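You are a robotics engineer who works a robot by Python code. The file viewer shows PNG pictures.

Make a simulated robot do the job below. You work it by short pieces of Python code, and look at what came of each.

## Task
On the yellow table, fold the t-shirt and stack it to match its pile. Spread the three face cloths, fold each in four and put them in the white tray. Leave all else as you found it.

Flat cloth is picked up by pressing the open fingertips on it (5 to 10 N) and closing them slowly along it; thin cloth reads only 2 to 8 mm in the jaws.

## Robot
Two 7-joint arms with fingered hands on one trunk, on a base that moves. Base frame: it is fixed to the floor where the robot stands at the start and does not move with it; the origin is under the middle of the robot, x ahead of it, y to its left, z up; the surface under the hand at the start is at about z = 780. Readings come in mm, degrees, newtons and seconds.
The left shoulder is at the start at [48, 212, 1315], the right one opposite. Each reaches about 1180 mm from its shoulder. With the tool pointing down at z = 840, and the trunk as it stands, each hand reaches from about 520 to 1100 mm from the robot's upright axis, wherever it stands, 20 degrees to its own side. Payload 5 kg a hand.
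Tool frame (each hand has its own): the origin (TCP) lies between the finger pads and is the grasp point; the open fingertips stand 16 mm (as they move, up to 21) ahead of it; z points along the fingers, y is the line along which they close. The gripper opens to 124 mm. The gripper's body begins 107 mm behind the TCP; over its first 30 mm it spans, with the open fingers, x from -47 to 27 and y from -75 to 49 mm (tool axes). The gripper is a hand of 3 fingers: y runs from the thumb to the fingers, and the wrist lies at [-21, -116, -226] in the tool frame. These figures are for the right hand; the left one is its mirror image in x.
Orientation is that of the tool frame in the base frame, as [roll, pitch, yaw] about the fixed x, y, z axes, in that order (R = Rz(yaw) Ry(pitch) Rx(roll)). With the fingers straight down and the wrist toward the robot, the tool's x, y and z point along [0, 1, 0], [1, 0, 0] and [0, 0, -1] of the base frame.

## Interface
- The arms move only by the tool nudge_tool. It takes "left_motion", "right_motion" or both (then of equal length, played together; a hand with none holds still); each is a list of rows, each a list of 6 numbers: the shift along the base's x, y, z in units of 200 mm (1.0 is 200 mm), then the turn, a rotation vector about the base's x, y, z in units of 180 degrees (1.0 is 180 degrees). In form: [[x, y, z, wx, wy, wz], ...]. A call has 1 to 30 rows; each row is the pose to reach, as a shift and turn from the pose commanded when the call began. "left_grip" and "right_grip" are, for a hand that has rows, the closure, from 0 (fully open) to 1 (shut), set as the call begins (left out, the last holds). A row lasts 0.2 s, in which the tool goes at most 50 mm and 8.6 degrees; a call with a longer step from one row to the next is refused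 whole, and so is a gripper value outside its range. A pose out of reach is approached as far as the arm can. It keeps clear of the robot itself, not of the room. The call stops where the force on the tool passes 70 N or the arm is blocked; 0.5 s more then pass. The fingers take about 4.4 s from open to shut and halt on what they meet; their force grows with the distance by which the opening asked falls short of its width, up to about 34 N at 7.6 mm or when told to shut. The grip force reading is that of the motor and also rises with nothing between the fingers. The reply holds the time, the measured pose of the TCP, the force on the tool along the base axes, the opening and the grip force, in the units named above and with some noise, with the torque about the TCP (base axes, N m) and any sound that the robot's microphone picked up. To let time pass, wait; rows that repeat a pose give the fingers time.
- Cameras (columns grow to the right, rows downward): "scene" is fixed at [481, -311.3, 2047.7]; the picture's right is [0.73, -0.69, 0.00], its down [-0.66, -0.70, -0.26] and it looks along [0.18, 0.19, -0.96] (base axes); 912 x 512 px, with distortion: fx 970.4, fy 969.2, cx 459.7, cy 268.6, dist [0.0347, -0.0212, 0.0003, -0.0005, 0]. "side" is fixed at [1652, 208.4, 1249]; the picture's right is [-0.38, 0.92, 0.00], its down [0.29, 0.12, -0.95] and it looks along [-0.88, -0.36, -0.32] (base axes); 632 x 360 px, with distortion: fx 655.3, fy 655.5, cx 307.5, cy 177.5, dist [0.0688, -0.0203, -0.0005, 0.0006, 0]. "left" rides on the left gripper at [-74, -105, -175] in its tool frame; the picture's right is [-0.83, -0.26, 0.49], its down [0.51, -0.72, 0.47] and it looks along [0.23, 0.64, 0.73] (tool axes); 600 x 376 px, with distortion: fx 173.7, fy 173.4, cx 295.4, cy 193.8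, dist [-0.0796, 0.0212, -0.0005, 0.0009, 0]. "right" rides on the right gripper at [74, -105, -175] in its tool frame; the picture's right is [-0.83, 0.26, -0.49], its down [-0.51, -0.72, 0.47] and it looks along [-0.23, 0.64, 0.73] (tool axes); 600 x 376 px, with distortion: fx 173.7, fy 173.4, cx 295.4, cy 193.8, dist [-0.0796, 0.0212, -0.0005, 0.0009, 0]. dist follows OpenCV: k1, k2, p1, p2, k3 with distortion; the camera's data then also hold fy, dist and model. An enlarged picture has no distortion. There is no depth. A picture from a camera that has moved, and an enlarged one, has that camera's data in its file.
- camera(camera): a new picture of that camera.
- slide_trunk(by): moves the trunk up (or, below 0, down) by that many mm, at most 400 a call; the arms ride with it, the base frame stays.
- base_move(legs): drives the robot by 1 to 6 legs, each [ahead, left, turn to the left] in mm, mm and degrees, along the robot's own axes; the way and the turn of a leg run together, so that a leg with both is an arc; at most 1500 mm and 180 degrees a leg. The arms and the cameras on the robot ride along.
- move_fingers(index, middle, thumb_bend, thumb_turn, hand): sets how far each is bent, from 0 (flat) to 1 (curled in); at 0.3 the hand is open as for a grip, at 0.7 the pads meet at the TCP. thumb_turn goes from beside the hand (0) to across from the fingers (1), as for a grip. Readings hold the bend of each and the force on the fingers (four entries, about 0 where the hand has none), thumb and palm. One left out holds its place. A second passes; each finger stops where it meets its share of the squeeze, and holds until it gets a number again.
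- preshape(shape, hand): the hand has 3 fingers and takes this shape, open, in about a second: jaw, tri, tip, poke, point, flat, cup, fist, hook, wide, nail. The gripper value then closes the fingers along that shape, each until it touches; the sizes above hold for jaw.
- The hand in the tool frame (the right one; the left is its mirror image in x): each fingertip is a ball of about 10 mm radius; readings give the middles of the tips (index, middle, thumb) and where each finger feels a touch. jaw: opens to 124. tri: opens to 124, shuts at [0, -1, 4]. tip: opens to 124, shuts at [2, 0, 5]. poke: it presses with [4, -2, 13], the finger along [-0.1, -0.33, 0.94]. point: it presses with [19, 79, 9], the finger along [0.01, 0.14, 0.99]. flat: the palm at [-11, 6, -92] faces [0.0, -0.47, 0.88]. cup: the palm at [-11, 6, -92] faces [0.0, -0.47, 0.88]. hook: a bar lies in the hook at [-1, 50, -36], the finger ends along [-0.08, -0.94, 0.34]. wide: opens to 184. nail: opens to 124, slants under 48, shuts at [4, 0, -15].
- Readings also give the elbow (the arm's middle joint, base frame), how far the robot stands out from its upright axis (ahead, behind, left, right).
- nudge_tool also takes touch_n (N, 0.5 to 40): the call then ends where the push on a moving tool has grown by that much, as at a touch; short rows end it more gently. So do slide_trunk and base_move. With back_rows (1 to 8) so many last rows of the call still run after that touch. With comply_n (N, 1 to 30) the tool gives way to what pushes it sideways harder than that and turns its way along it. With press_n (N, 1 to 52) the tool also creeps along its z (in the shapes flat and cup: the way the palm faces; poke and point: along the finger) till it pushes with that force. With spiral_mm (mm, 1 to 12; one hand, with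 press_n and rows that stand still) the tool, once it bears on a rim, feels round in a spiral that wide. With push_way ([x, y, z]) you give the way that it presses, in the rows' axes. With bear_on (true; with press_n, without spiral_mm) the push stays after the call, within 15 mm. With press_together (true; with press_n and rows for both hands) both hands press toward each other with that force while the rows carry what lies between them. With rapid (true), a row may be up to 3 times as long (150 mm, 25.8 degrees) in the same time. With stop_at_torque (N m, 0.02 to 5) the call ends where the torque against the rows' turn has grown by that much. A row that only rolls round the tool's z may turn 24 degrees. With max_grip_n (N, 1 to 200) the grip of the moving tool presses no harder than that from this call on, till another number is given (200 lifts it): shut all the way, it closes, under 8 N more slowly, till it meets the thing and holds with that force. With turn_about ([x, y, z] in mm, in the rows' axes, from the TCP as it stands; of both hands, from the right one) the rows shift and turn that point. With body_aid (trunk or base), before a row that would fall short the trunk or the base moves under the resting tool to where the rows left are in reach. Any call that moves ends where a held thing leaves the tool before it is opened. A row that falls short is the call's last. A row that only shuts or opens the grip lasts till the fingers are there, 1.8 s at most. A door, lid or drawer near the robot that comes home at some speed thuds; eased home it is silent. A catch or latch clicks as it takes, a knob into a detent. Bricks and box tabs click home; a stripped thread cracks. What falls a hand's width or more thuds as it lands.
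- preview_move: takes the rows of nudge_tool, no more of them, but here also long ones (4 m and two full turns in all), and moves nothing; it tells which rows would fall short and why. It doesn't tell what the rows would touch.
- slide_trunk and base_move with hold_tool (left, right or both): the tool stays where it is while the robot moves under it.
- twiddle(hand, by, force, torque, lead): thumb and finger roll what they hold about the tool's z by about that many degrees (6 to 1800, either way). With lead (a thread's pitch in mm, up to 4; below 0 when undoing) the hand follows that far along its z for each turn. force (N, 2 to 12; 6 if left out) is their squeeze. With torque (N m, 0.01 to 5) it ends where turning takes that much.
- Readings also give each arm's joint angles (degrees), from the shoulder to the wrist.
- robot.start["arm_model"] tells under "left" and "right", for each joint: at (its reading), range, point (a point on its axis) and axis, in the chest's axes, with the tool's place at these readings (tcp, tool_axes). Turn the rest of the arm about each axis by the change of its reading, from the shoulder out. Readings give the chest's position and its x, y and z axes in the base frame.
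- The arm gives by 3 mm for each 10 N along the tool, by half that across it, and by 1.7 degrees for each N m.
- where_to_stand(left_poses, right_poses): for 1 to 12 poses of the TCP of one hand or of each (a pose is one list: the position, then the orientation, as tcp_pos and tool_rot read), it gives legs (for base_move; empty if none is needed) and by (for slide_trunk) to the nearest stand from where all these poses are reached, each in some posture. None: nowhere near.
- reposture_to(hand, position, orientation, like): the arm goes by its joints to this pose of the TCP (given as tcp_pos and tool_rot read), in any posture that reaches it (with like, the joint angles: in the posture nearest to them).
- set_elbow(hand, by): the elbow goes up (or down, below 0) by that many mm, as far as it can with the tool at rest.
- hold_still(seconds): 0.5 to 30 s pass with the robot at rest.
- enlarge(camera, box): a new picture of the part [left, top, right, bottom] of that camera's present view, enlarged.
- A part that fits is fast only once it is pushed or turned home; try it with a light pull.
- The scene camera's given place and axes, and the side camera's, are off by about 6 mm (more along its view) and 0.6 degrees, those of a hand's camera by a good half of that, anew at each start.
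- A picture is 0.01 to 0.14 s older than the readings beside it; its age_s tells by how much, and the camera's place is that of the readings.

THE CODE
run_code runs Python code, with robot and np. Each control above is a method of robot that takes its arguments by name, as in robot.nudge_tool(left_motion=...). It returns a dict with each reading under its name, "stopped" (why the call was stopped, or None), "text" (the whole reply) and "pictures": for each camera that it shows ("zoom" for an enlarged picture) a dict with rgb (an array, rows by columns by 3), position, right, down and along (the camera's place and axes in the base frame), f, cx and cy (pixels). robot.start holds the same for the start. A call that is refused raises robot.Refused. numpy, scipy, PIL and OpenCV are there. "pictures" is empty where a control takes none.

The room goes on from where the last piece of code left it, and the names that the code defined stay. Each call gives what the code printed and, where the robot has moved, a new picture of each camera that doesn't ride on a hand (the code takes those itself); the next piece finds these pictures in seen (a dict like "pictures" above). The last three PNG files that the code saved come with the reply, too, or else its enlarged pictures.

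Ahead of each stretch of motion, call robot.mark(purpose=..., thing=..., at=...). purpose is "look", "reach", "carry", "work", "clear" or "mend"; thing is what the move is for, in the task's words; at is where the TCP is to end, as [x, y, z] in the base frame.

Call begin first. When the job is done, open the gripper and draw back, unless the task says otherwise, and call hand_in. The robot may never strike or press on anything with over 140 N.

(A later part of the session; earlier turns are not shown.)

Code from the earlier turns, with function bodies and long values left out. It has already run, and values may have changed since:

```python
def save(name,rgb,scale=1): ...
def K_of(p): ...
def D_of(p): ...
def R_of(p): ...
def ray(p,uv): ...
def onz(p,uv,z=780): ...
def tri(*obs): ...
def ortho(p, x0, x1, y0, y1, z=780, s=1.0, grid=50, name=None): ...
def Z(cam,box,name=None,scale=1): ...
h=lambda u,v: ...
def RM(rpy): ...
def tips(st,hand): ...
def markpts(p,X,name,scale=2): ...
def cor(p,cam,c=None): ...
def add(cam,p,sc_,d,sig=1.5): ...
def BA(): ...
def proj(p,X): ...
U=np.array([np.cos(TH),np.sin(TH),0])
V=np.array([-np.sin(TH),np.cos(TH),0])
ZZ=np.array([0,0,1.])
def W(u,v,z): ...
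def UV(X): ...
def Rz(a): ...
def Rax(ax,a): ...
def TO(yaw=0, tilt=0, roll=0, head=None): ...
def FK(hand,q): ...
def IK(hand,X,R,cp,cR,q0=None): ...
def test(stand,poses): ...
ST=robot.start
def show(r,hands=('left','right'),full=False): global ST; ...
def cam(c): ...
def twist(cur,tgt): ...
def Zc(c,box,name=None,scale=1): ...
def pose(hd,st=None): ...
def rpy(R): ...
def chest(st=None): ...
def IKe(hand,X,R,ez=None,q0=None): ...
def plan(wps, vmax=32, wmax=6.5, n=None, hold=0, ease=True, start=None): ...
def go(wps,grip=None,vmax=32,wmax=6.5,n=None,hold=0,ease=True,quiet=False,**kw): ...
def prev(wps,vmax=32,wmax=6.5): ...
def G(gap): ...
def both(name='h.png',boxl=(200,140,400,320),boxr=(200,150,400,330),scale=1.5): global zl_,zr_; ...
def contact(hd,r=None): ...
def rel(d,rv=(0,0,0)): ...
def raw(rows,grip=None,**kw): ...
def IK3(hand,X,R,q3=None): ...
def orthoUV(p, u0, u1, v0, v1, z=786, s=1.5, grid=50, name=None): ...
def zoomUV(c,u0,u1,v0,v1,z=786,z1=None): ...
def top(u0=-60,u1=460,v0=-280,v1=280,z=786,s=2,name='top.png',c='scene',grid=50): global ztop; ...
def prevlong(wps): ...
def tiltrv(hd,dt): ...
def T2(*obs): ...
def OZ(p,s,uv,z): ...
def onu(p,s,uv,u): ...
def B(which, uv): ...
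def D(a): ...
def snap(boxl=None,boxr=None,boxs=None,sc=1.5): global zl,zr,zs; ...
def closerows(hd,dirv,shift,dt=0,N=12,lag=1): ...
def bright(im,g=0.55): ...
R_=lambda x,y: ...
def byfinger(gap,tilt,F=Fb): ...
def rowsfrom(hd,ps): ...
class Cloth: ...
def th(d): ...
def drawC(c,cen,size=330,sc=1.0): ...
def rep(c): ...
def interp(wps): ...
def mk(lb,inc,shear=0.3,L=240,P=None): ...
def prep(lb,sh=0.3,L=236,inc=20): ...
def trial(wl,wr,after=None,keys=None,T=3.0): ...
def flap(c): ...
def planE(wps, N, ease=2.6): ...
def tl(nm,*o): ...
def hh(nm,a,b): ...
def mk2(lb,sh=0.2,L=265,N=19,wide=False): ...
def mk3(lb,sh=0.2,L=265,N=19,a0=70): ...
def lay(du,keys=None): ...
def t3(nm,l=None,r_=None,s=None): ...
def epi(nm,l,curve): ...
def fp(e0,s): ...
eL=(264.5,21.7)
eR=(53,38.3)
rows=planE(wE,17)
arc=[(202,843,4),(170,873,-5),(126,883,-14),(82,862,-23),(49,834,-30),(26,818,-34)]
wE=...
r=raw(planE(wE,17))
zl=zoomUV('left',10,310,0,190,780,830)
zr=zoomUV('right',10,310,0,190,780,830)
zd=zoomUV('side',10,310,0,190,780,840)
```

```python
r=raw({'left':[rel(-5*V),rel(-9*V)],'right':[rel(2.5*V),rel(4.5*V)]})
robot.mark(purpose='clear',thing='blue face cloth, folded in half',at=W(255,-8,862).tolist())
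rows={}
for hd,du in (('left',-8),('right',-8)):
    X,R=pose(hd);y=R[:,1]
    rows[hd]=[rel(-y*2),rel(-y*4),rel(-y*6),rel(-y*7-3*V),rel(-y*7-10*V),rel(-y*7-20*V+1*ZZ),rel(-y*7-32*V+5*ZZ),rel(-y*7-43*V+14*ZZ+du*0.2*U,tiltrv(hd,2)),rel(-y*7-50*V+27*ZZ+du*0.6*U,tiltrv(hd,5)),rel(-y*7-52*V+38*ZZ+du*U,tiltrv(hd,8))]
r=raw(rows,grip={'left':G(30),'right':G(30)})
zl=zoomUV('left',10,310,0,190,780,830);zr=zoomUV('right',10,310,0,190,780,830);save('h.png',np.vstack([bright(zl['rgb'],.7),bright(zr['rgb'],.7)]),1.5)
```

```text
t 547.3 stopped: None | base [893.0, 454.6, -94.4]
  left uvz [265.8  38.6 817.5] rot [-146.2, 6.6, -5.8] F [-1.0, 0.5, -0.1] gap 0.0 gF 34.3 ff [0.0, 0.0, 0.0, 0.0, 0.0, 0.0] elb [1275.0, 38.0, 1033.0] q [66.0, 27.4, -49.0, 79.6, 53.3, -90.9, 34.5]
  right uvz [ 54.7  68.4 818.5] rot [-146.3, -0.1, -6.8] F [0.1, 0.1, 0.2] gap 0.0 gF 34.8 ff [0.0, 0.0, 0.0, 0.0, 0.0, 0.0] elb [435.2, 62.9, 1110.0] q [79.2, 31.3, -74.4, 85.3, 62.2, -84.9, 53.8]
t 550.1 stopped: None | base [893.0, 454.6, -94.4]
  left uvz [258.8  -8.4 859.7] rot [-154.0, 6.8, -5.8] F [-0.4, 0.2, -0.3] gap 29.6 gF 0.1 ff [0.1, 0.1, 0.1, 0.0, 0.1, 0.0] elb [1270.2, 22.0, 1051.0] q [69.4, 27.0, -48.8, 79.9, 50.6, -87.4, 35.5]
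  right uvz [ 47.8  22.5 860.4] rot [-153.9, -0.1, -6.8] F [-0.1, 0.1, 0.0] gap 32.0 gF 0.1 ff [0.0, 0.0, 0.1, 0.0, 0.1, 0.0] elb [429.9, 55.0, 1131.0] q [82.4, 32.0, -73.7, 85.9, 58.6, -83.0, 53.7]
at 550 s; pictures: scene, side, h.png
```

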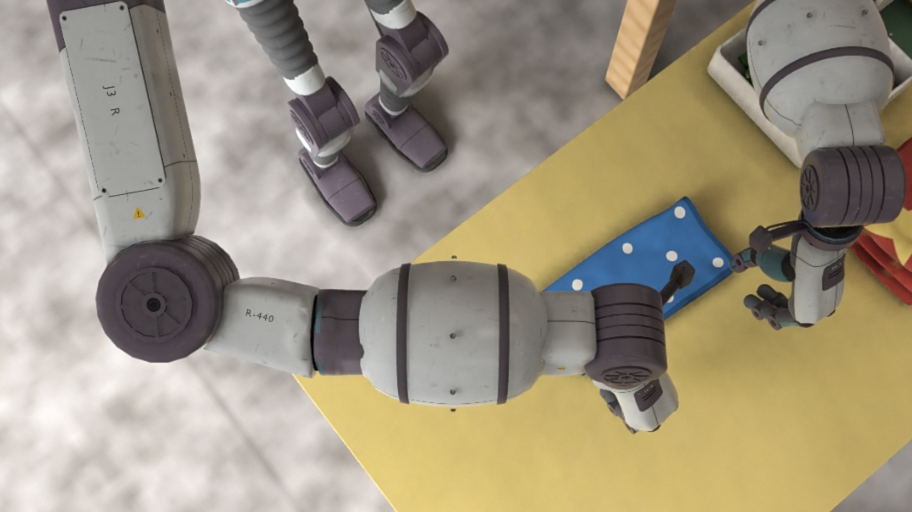

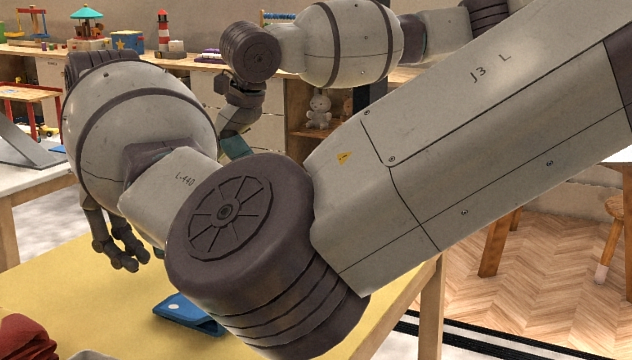

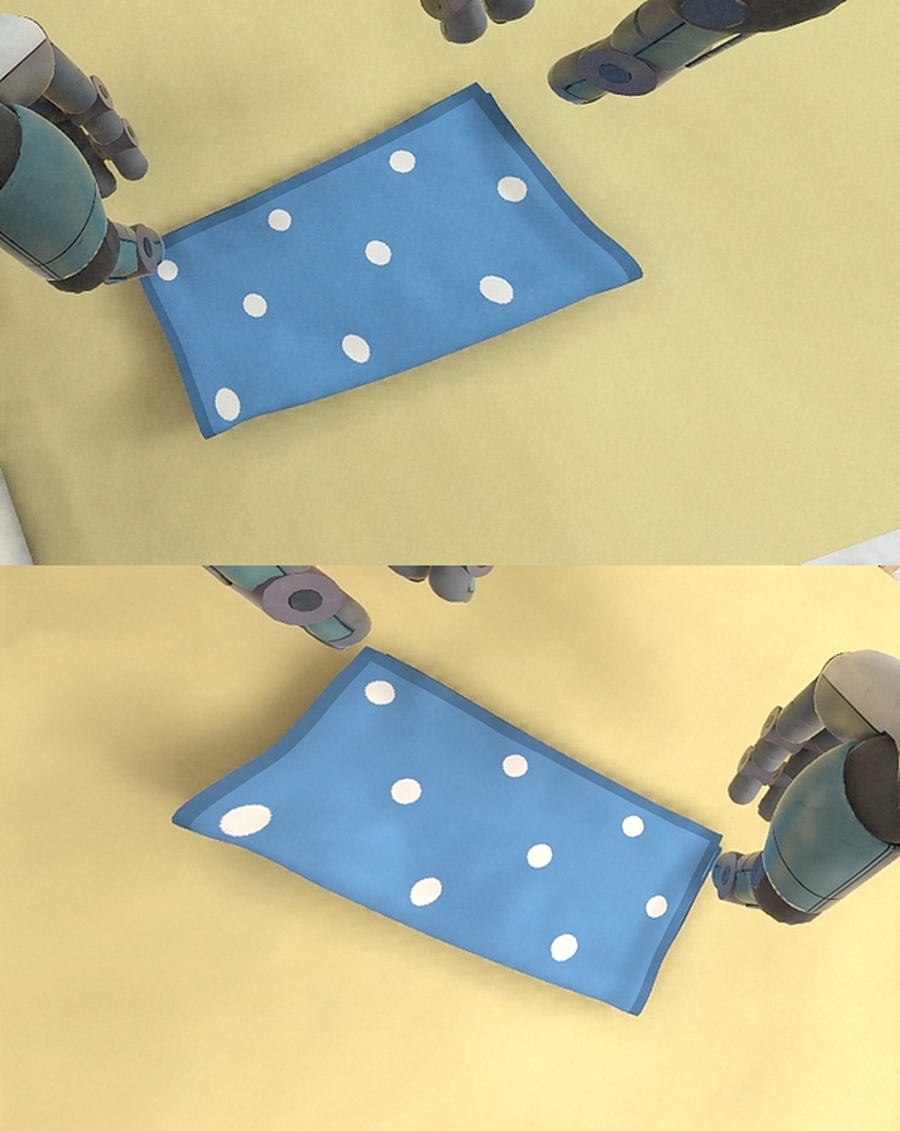

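```python
for nm,a,b in (('B top',(475,83),(722,835)),('apexR',(642,274),(640,1014)),('apexL',(205,437),(173,822)),('i5j1',(512,189),(656,906)),('i0j0',(167,270),(380,692)),('i0j2',(227,403),(245,820)),('i4j0',(401,161),(633,826))): hh(nm,a,b)
print('D',OZ(zr,1.5,(366,646-565),790))
print('edge',[OZ(zl,1.5,p,786) for p in ((490,92),(520,135),(555,185),(590,225))])
Rh=TO(-94,-4,0)
wp={'left':[(W(205,25,885),TO(-32,-18,-5)),(W(120,68,880),TO(-68,-9,-2)),(W(66,90,846),Rh)],
    'right':[(W(-15,45,890),TO(2,-17,0)),(W(-95,85,900),TO(7,-6,0)),(W(-145,110,900),TO(10,0,0))]}
rows=plan(wp,30,6.5);print(len(rows['left']))
r=robot.preview_move(left_motion=rows['left'],right_motion=rows['right']);print(r['text'])
IK3('left',W(60,90,800),Rh);
```

```text
B top [ 39.  29. 798.] [0.4, 0.4]
apexR [ 38. 155. 800.] [1.6, 1.6]
apexL [298. 138. 798.] [1.2, 1.2]
i5j1 [ 59.  92. 794.] [1.0, 1.0]
i0j0 [274.  41. 782.] [0.8, 0.8]
i0j2 [275. 126. 799.] [1.1, 1.1]
i4j0 [ 99.  50. 789.] [0.4, 0.4]
D [290.  19. 790.]
edge [array([ 28.,  39., 786.]), array([ 31.,  70., 786.]), array([ 34., 104., 786.]), array([ 34., 131., 786.])]
17
every row is in reach
left fingertips at the last pose, as now bent (base frame): [[749.0, -203.0, 839.0], [744.0, -227.0, 839.0], [797.0, -219.0, 844.0]]
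right fingertips at the last pose, as now bent (base frame): [[572.0, -202.0, 895.0], [548.0, -204.0, 895.0], [560.0, -151.0, 897.0]]
left  err 0.0 q [ 60.  15. -49.  83.  64. -79. -50.] elbow [446. 393. 976.] bulge [ 279.  201. 1009.] wrist [ 158.   62. 1033.]
at 550 s; pictures: scene, side
```

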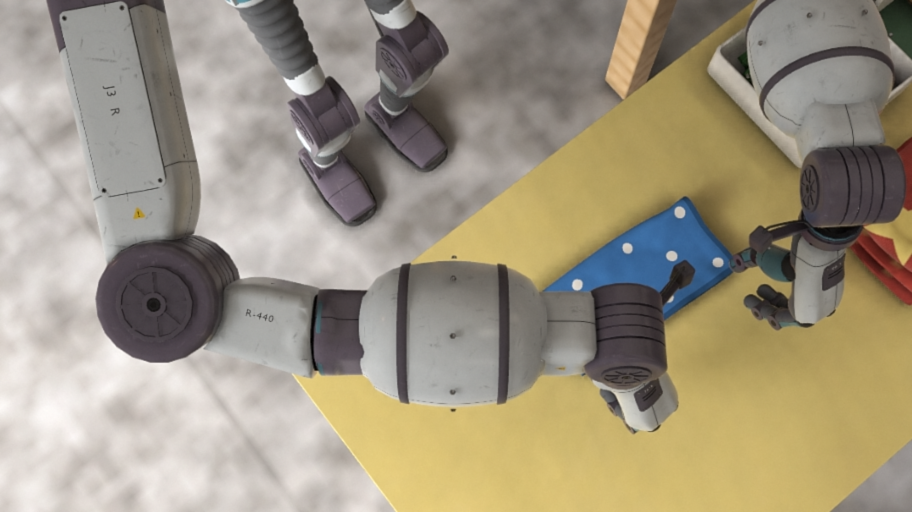

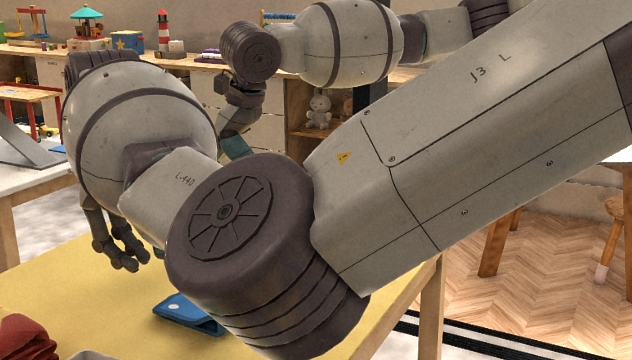

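```python
robot.mark(purpose='reach',thing='blue face cloth, the right end of the half fold',at=W(58,96,798).tolist())
Rh=TO(-93,-4,0)
wp={'left':[(W(205,25,885),TO(-32,-18,-5)),(W(120,68,880),TO(-68,-9,-2)),(W(64,93,845),TO(-91,-4,0)),(W(58,96,811),Rh)],
    'right':[(W(-15,45,890),TO(2,-17,0)),(W(-95,85,900),TO(7,-6,0)),(W(-135,105,900),TO(10,-1,0)),(W(-145,110,900),TO(10,0,0))]}
r=go(wp,grip={'left':G(53)},vmax=30,wmax=6.5)
print([UV(t).round(0) for t in tips(ST,'left')])
both(boxl=(230,150,430,330),boxr=(100,180,300,360))
top(-40,360,-50,250,788,2);
```

```text
t 554.2 stopped: None | base [893.0, 454.6, -94.4]
  left uvz [ 57.5  96.3 811.3] rot [-176.0, 0.0, -97.8] F [-0.2, 0.5, 0.1] gap 50.0 gF 0.0 ff [0.1, 0.1, 0.1, 0.1, 0.0, 0.0] elb [1209.1, 27.1, 1016.0] q [66.6, 19.7, -59.5, 84.8, 71.4, -72.3, -44.1]
  right uvz [-146.2  109.5  900.1] rot [179.9, -0.1, 4.7] F [0.1, -0.3, 0.2] gap 32.0 gF 0.0 ff [0.0, 0.0, 0.1, 0.1, 0.0, 0.0] elb [244.0, 267.9, 1191.0] q [72.3, 66.5, -71.0, 117.3, 42.4, -56.4, 50.7]
[array([ 23., 107., 804.]), array([ 22.,  82., 804.]), array([ 94.,  94., 810.])]
at 554 s; pictures: scene, side, h.png, top.png
```

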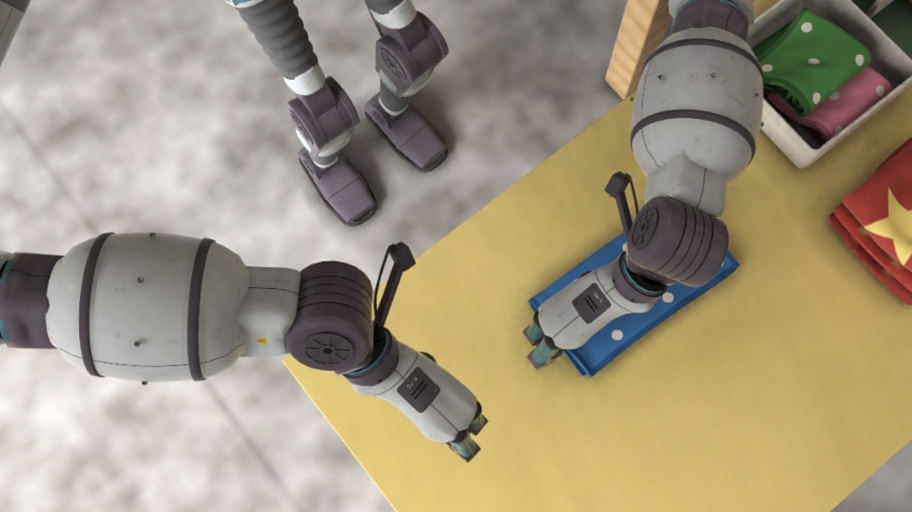

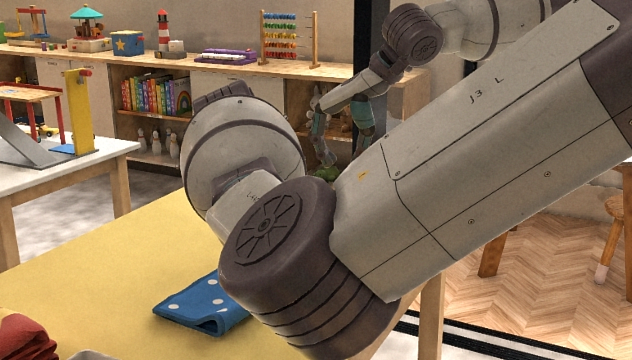

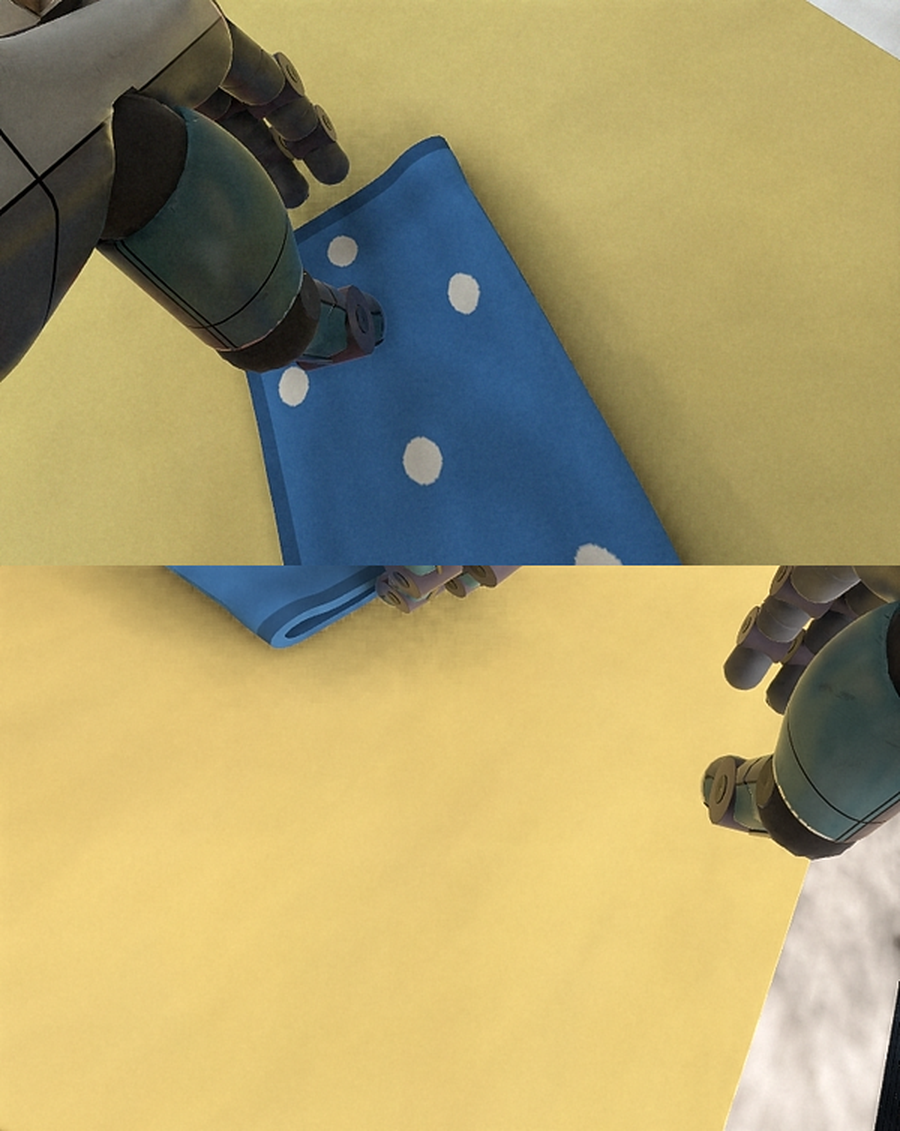

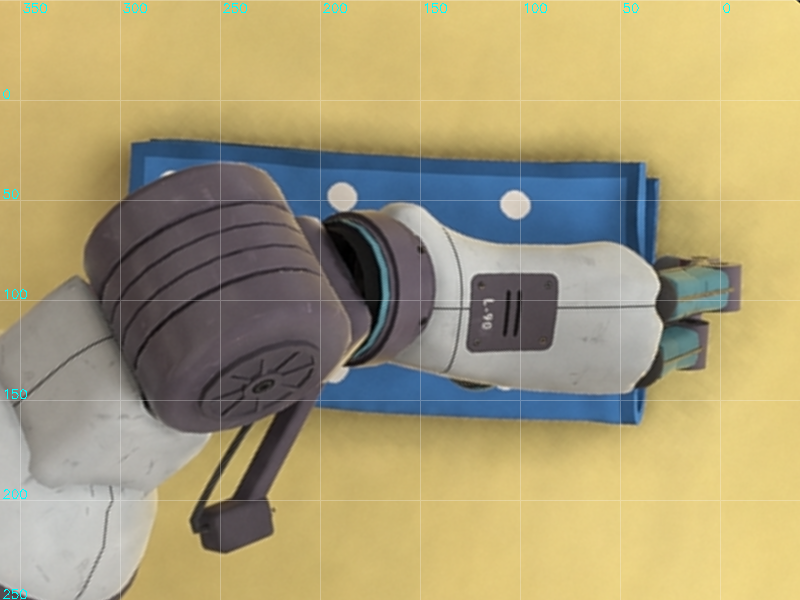

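```python
r=raw({'left':[rel(-6*ZZ)]+[rel(-10*ZZ)]*4},press_n=7)
contact('left')
dv=(0.998*U-0.055*V)
r=raw({'left':closerows('left',dv,23,0.8,12)},grip={'left':1},press_n=7)
both(boxl=(230,150,430,330),boxr=(110,120,250,230))
```

```text
t 555.7 stopped: None | base [893.0, 454.6, -94.4]
  left uvz [ 57.5  96.7 799.8] rot [-176.4, -0.1, -97.8] F [1.0, 0.4, 9.1] gap 52.8 gF 0.1 ff [7.7, 0.0, 0.0, 0.0, 0.0, 0.1] elb [1208.0, 30.2, 1011.1] q [65.9, 19.5, -59.5, 83.9, 71.4, -71.3, -45.3]
t 558.6 stopped: None | base [893.0, 454.6, -94.4]
  left uvz [ 80.6  95.7 800.4] rot [-176.5, -0.2, -97.8] F [-0.4, 0.7, 6.8] gap 0.0 gF 33.7 ff [0.0, 0.1, 0.0, 0.1, 0.0, 0.0] elb [1225.9, 34.8, 1011.9] q [65.4, 21.6, -58.6, 85.0, 72.4, -71.6, -46.6]
at 559 s; pictures: scene, side, h.png
```

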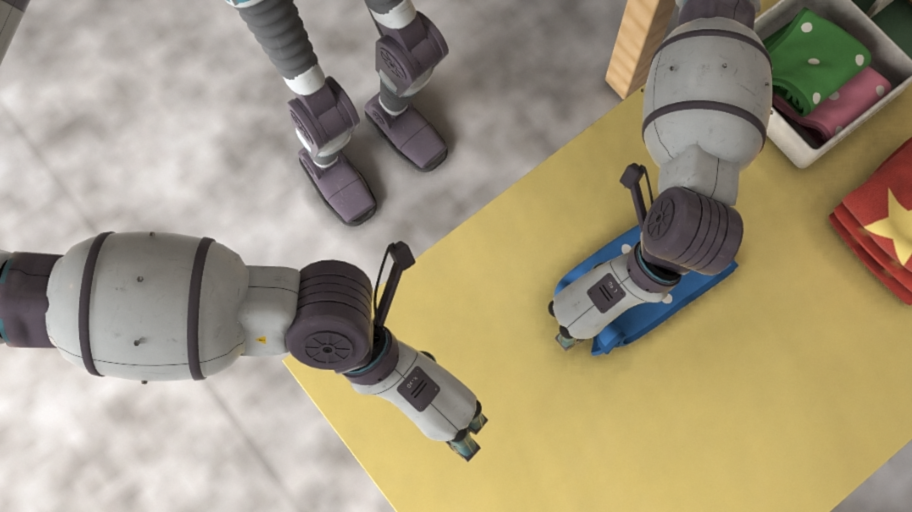

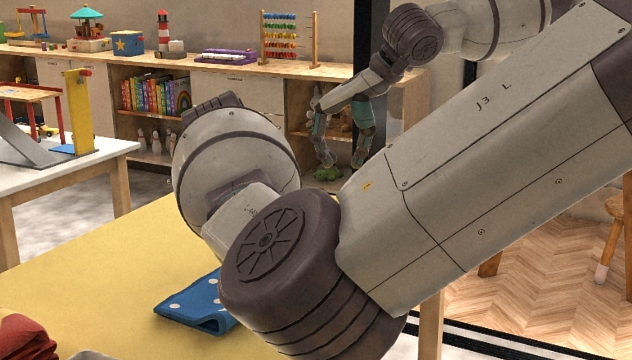

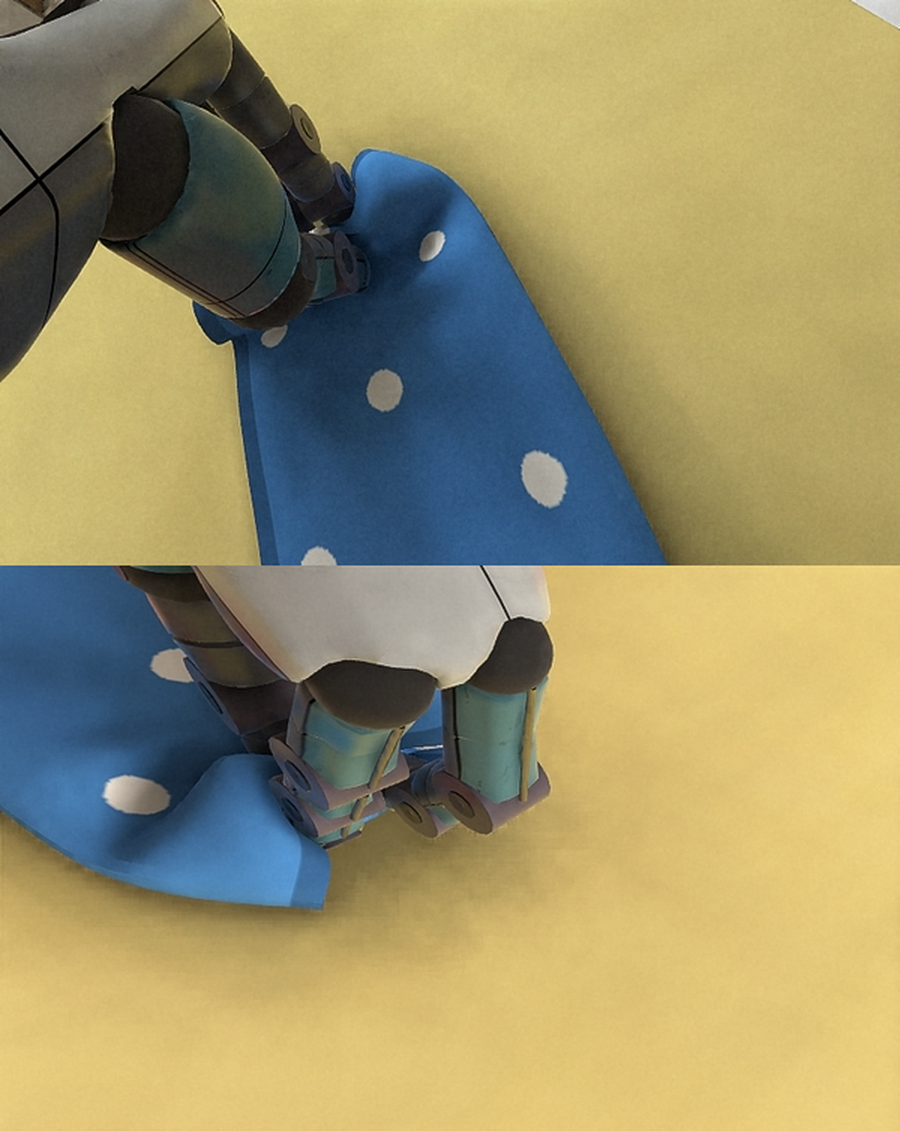

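```python
robot.mark(purpose='work',thing='blue face cloth: second fold',at=W(231,87,834).tolist())
g=lambda du,z,t:(W(80.6+du,95.7-0.06*du,z),TO(-93,t,0))
r=go({'left':[g(22,832,-3),g(58,863,2)]},vmax=18)
both(boxl=(230,150,430,330),boxr=(90,90,230,210))
```

```text
t 560.6 stopped: None | base [893.0, 454.6, -94.4]
  left uvz [138.7  92.1 859.5] rot [177.8, -0.1, -97.7] F [-0.4, 0.2, -0.3] gap 0.0 gF 34.3 ff [0.0, 0.0, 0.1, 0.0, 0.0, 0.0] elb [1280.9, 47.0, 1025.0] q [64.7, 28.3, -52.4, 90.3, 80.5, -73.6, -49.7]
at 561 s; pictures: scene, side, h.png
```

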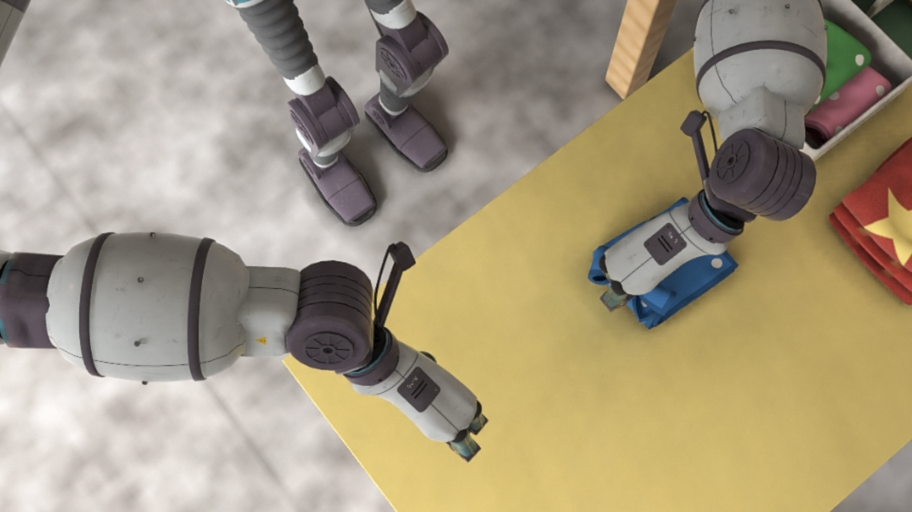

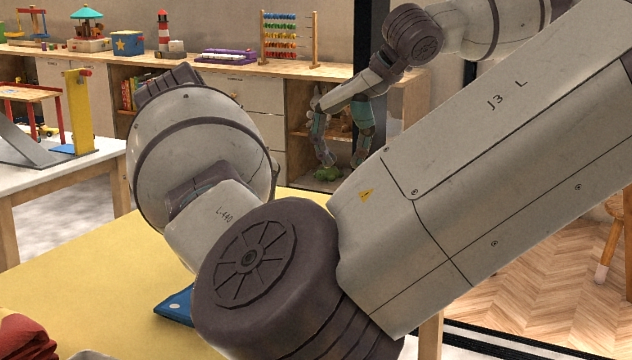

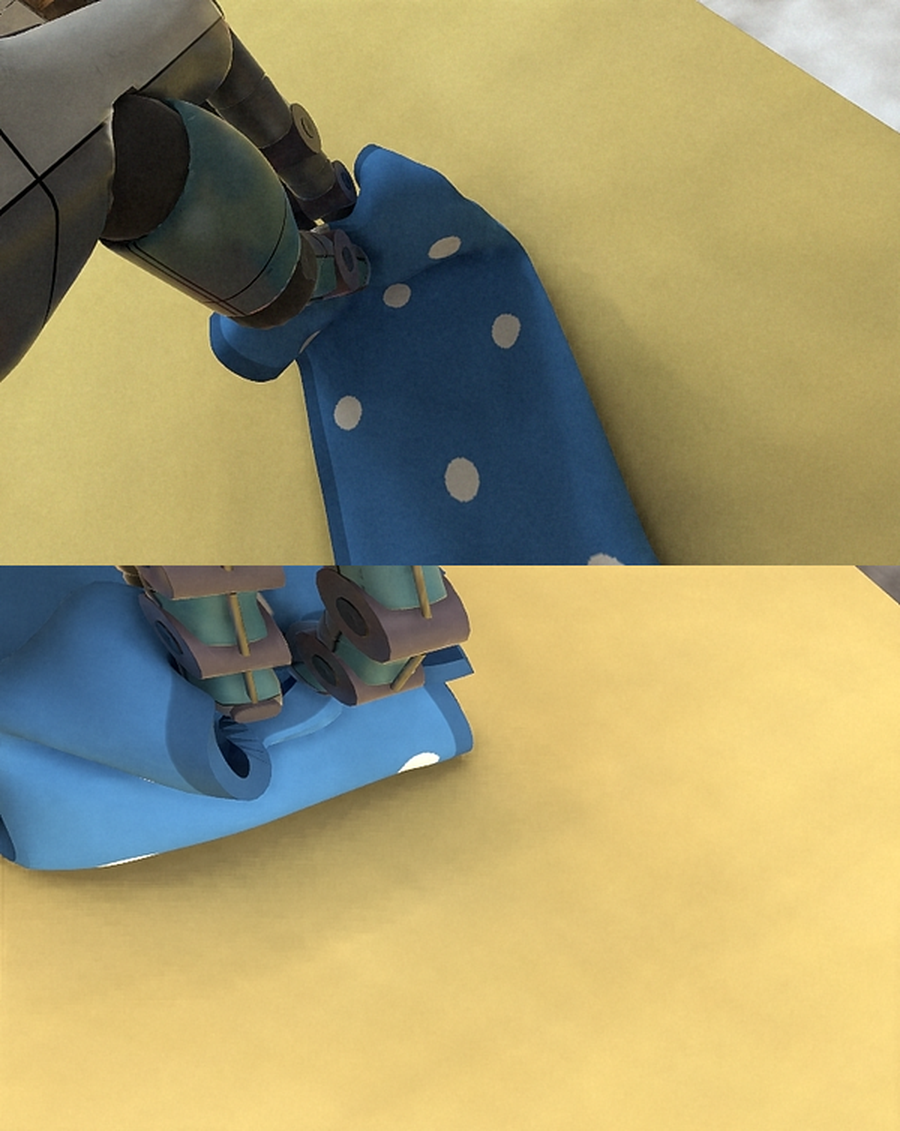

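```python
r=go({'left':[g(94,869,11),g(125,857,23),g(150,834,34)]},vmax=18,wmax=5)
both(boxl=(230,150,430,330),boxr=(90,70,210,180))
top(100,380,-30,210,800,2.6);
```

```text
t 562.9 stopped: None | base [893.0, 454.6, -94.4]
  left uvz [231.   86.5 834.3] rot [146.0, 0.2, -98.1] F [-0.8, 0.4, -0.5] gap 0.0 gF 33.5 ff [0.0, 0.1, 0.1, 0.0, 0.1, 0.0] elb [1319.1, 124.0, 974.9] q [51.2, 31.6, -34.5, 77.2, 111.8, -74.4, -83.2]
at 563 s; pictures: scene, side, h.png, top.png
```

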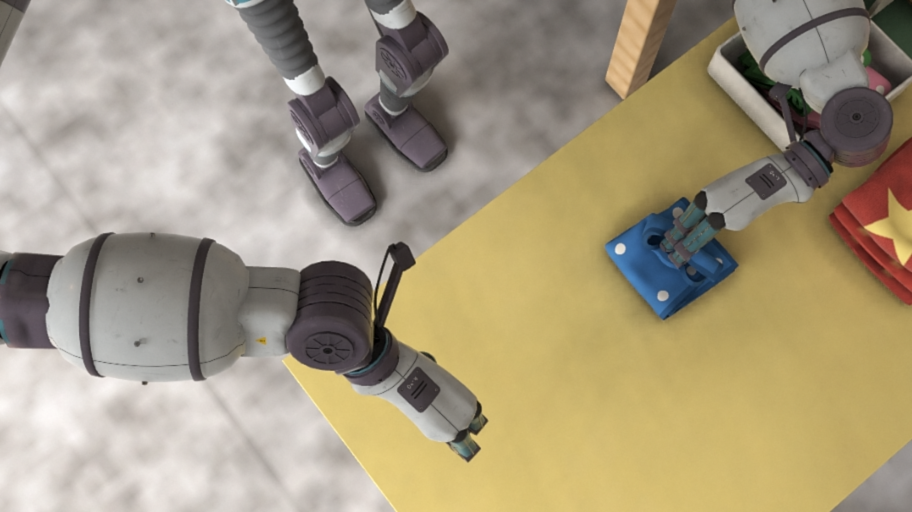

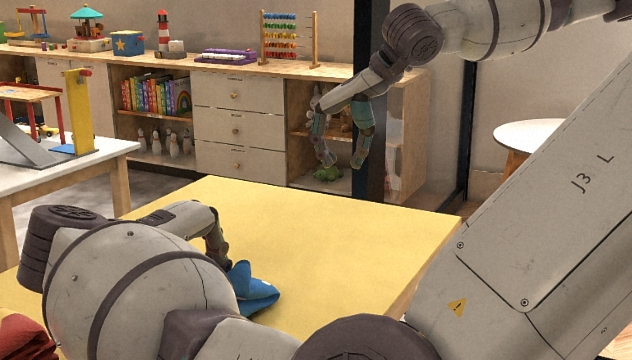

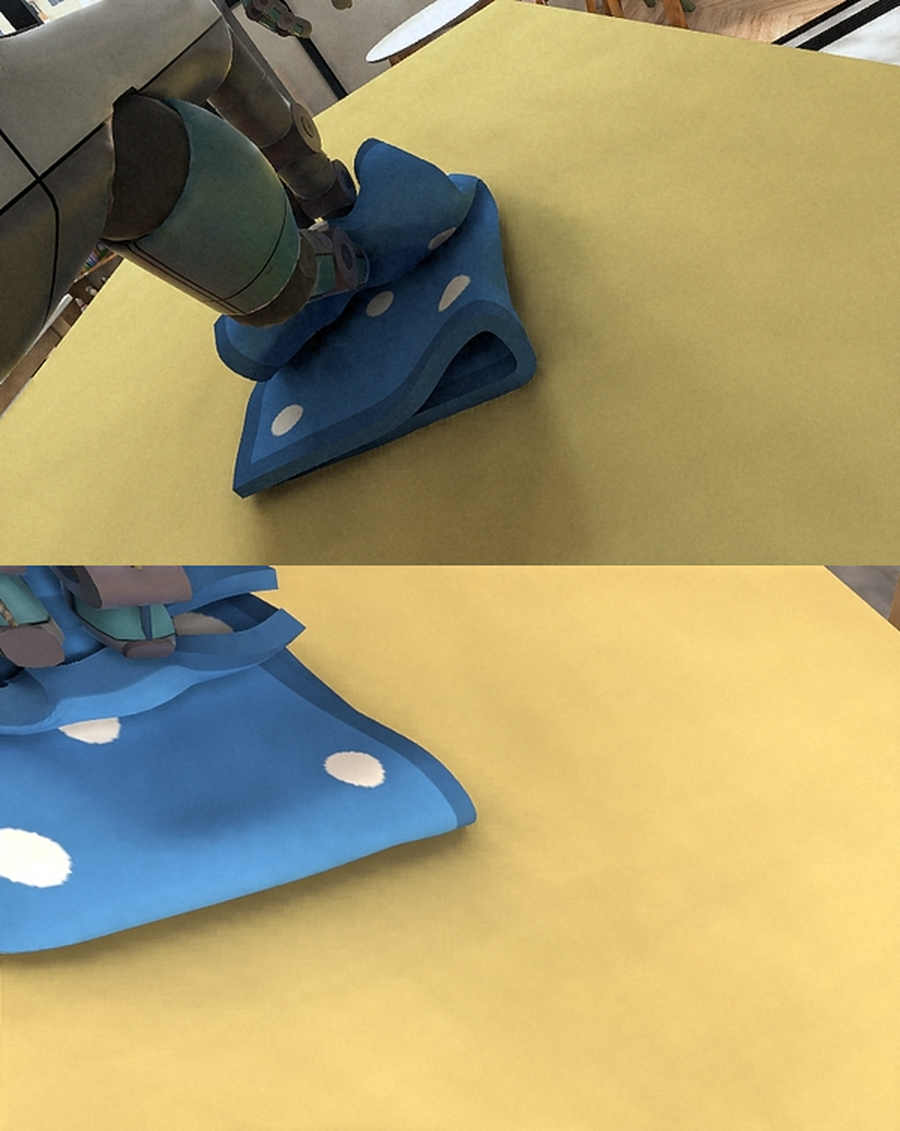

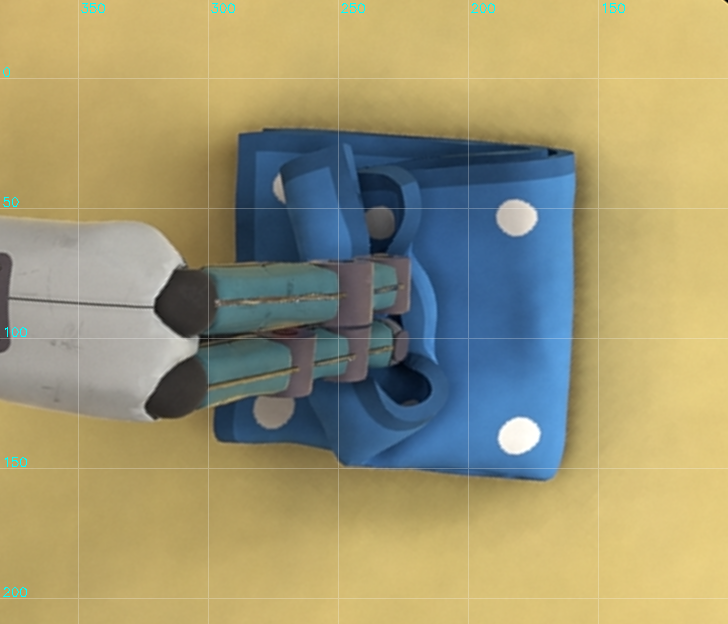

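```python
ps=Zc('scene',(595,190,755,330),'zs.png',1.2)
zr=zoomUV('right',150,300,10,165,785,840);save('zr.png',bright(zr['rgb'],.8),1.5)
```

```text
at 563 s; pictures: zs.png, zr.png
```

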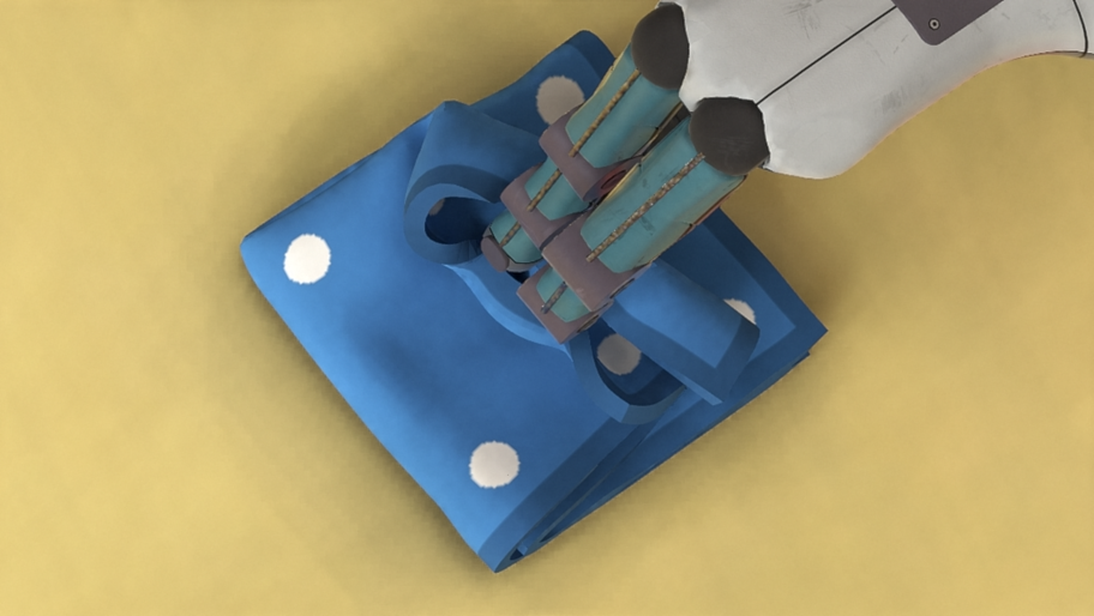

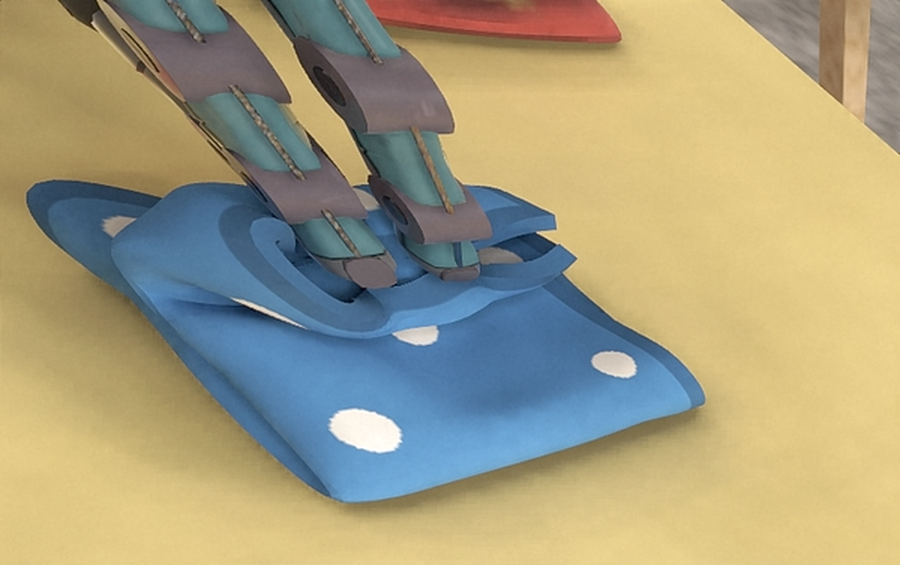

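```python
print(T2((ps,1.2,(494,465)),(zr,1.5,(614,364))),T2((ps,1.2,(307,258)),(zr,1.5,(365,430))),T2((ps,1.2,(625,420)),(zr,1.5,(577,258))),T2((ps,1.2,(722,403)),(zr,1.5,(555,222))))
print(OZ(ps,1.2,(828,330),790),OZ(ps,1.2,(808,353),784),OZ(ps,1.2,(585,31),800),OZ(ps,1.2,(497,572),800),OZ(ps,1.2,(241,247),805))
```

```text
(array([178.,  52., 809.]), [1.2, 1.2]) (array([177., 135., 809.]), [1.4, 1.4]) (array([209.,  36., 833.]), [1.7, 1.7]) (array([237.,  22., 826.]), [1.3, 1.3])
[293.  22. 790.] [285.  20. 784.] [296. 139. 800.] [160.  28. 800.] [166. 152. 805.]
at 563 s; pictures: none, as the robot has not moved
```

```python
robot.mark(purpose='clear',thing='blue face cloth, folded in four',at=W(246,86,896).tolist())
P=[g(150,835,34),g(151,836,34),g(152,838,34),g(153,840,33),g(155,843,32),g(158,848,30),g(162,856,27),g(165,866,22),g(167,877,16),g(167,888,10),g(165,896,5)]
r=raw({'left':rowsfrom('left',P)},grip={'left':G(44)})
zl=zoomUV('left',150,310,10,165,785,840);save('zl.png',bright(zl['rgb'],.65),1.5)
zr=zoomUV('right',150,300,10,165,785,840);save('zr.png',bright(zr['rgb'],.8),1.5)
top(100,380,-30,210,800,2.6);
```

```text
t 565.6 stopped: None | base [893.0, 454.6, -94.4]
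  left uvz [245.   85.4 895.8] rot [174.9, -0.1, -97.9] F [-0.3, 0.5, 0.0] gap 44.0 gF 0.0 ff [0.1, 0.1, 0.0, 0.0, 0.1, 0.0] elb [1350.1, 72.0, 1048.9] q [63.7, 37.2, -46.6, 91.6, 89.9, -76.5, -57.2]
at 566 s; pictures: scene, side, zl.png, zr.png, top.png
```

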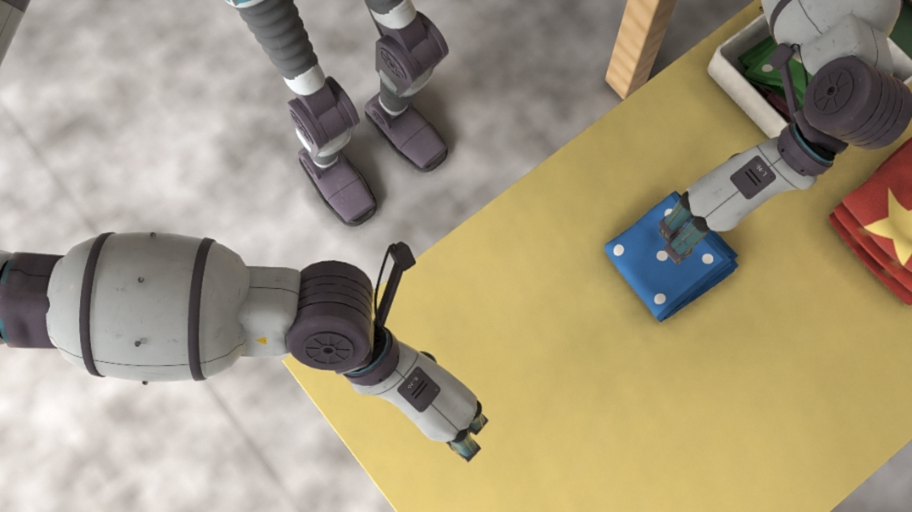

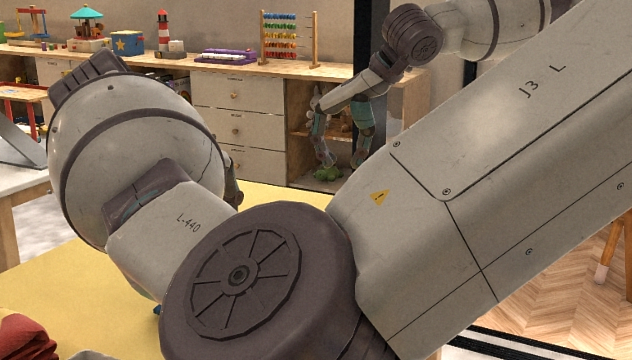

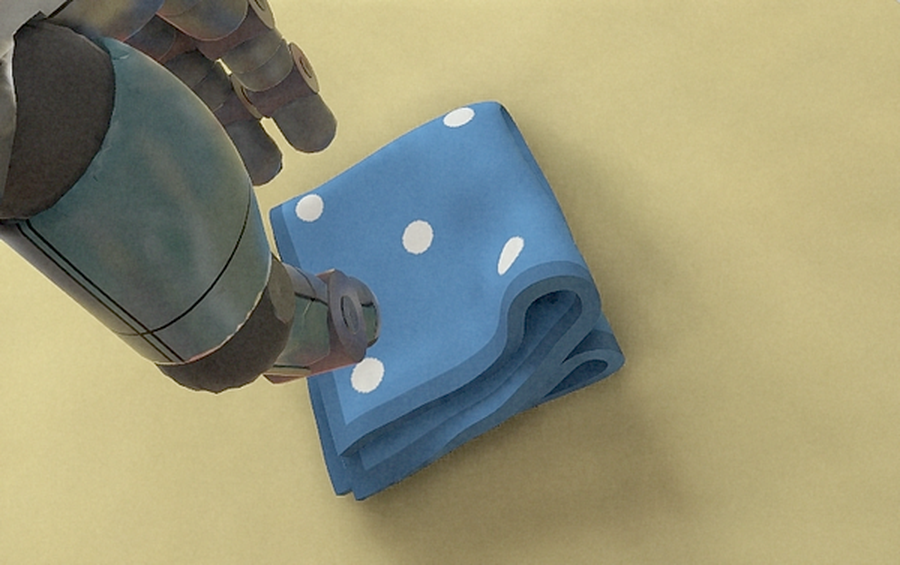

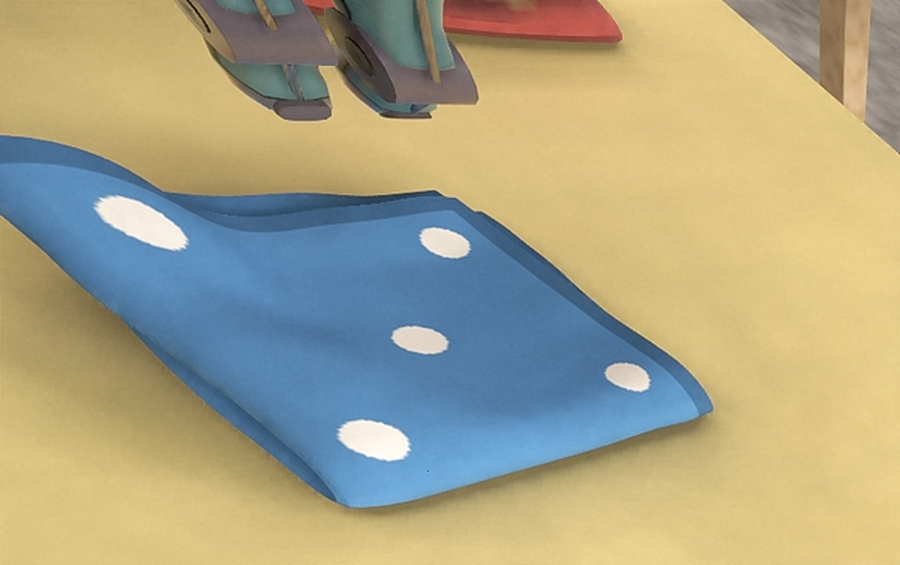

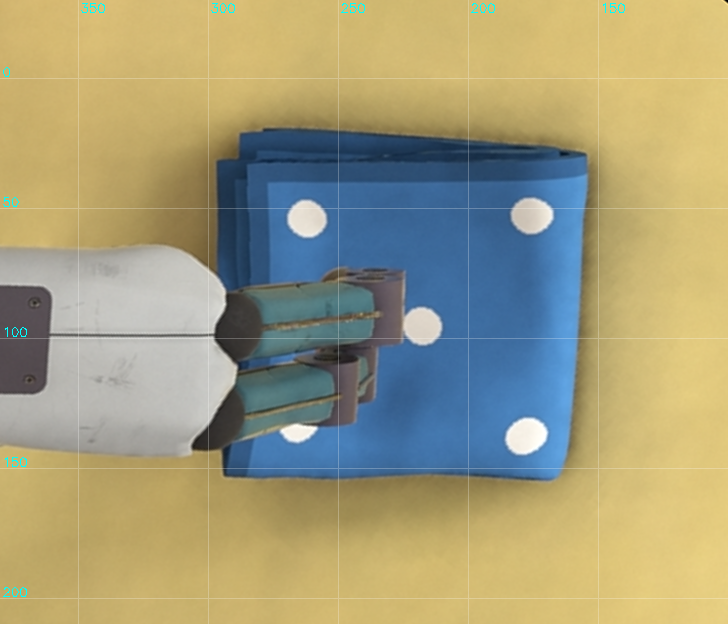

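```python
robot.mark(purpose='reach',thing='blue face cloth, folded in four: its spine',at=W(166,93,808).tolist())
Rq=TO(-93,-25,0)
IK3('left',W(166,93,808),Rq)
r=go({'left':[(W(200,90,882),TO(-93,-10,0)),(W(168,93,848),TO(-93,-23,0)),(W(165.5,93,820),Rq)]},grip={'left':G(37)},vmax=24,wmax=6)
print([UV(t).round(0) for t in tips(ST,'left')])
zl=Zc('left',(230,150,430,330));save('zl.png',bright(zl['rgb'],.65),1.5)
zr=zoomUV('right',120,260,10,165,785,840);save('zr.png',bright(zr['rgb'],.8),1.5)
```

```text
left  err 0.0 q [ 60.  17. -47.  87.  49. -96. -47.] elbow [462. 398. 978.] bulge [ 295.  209. 1026.] wrist [ 175.   71. 1061.]
t 567.8 stopped: None | base [893.0, 454.6, -94.4]
  left uvz [165.3  93.9 819.9] rot [-155.1, 0.1, -98.0] F [0.1, 0.7, 0.0] gap 38.0 gF 0.1 ff [0.0, 0.0, 0.1, 0.0, 0.0, 0.1] elb [1241.1, 8.9, 1054.0] q [71.8, 24.0, -65.0, 87.9, 63.5, -85.8, -38.8]
[array([142., 103., 803.]), array([141.,  79., 804.]), array([193.,  92., 829.])]
at 568 s; pictures: scene, side, zl.png, zr.png
```

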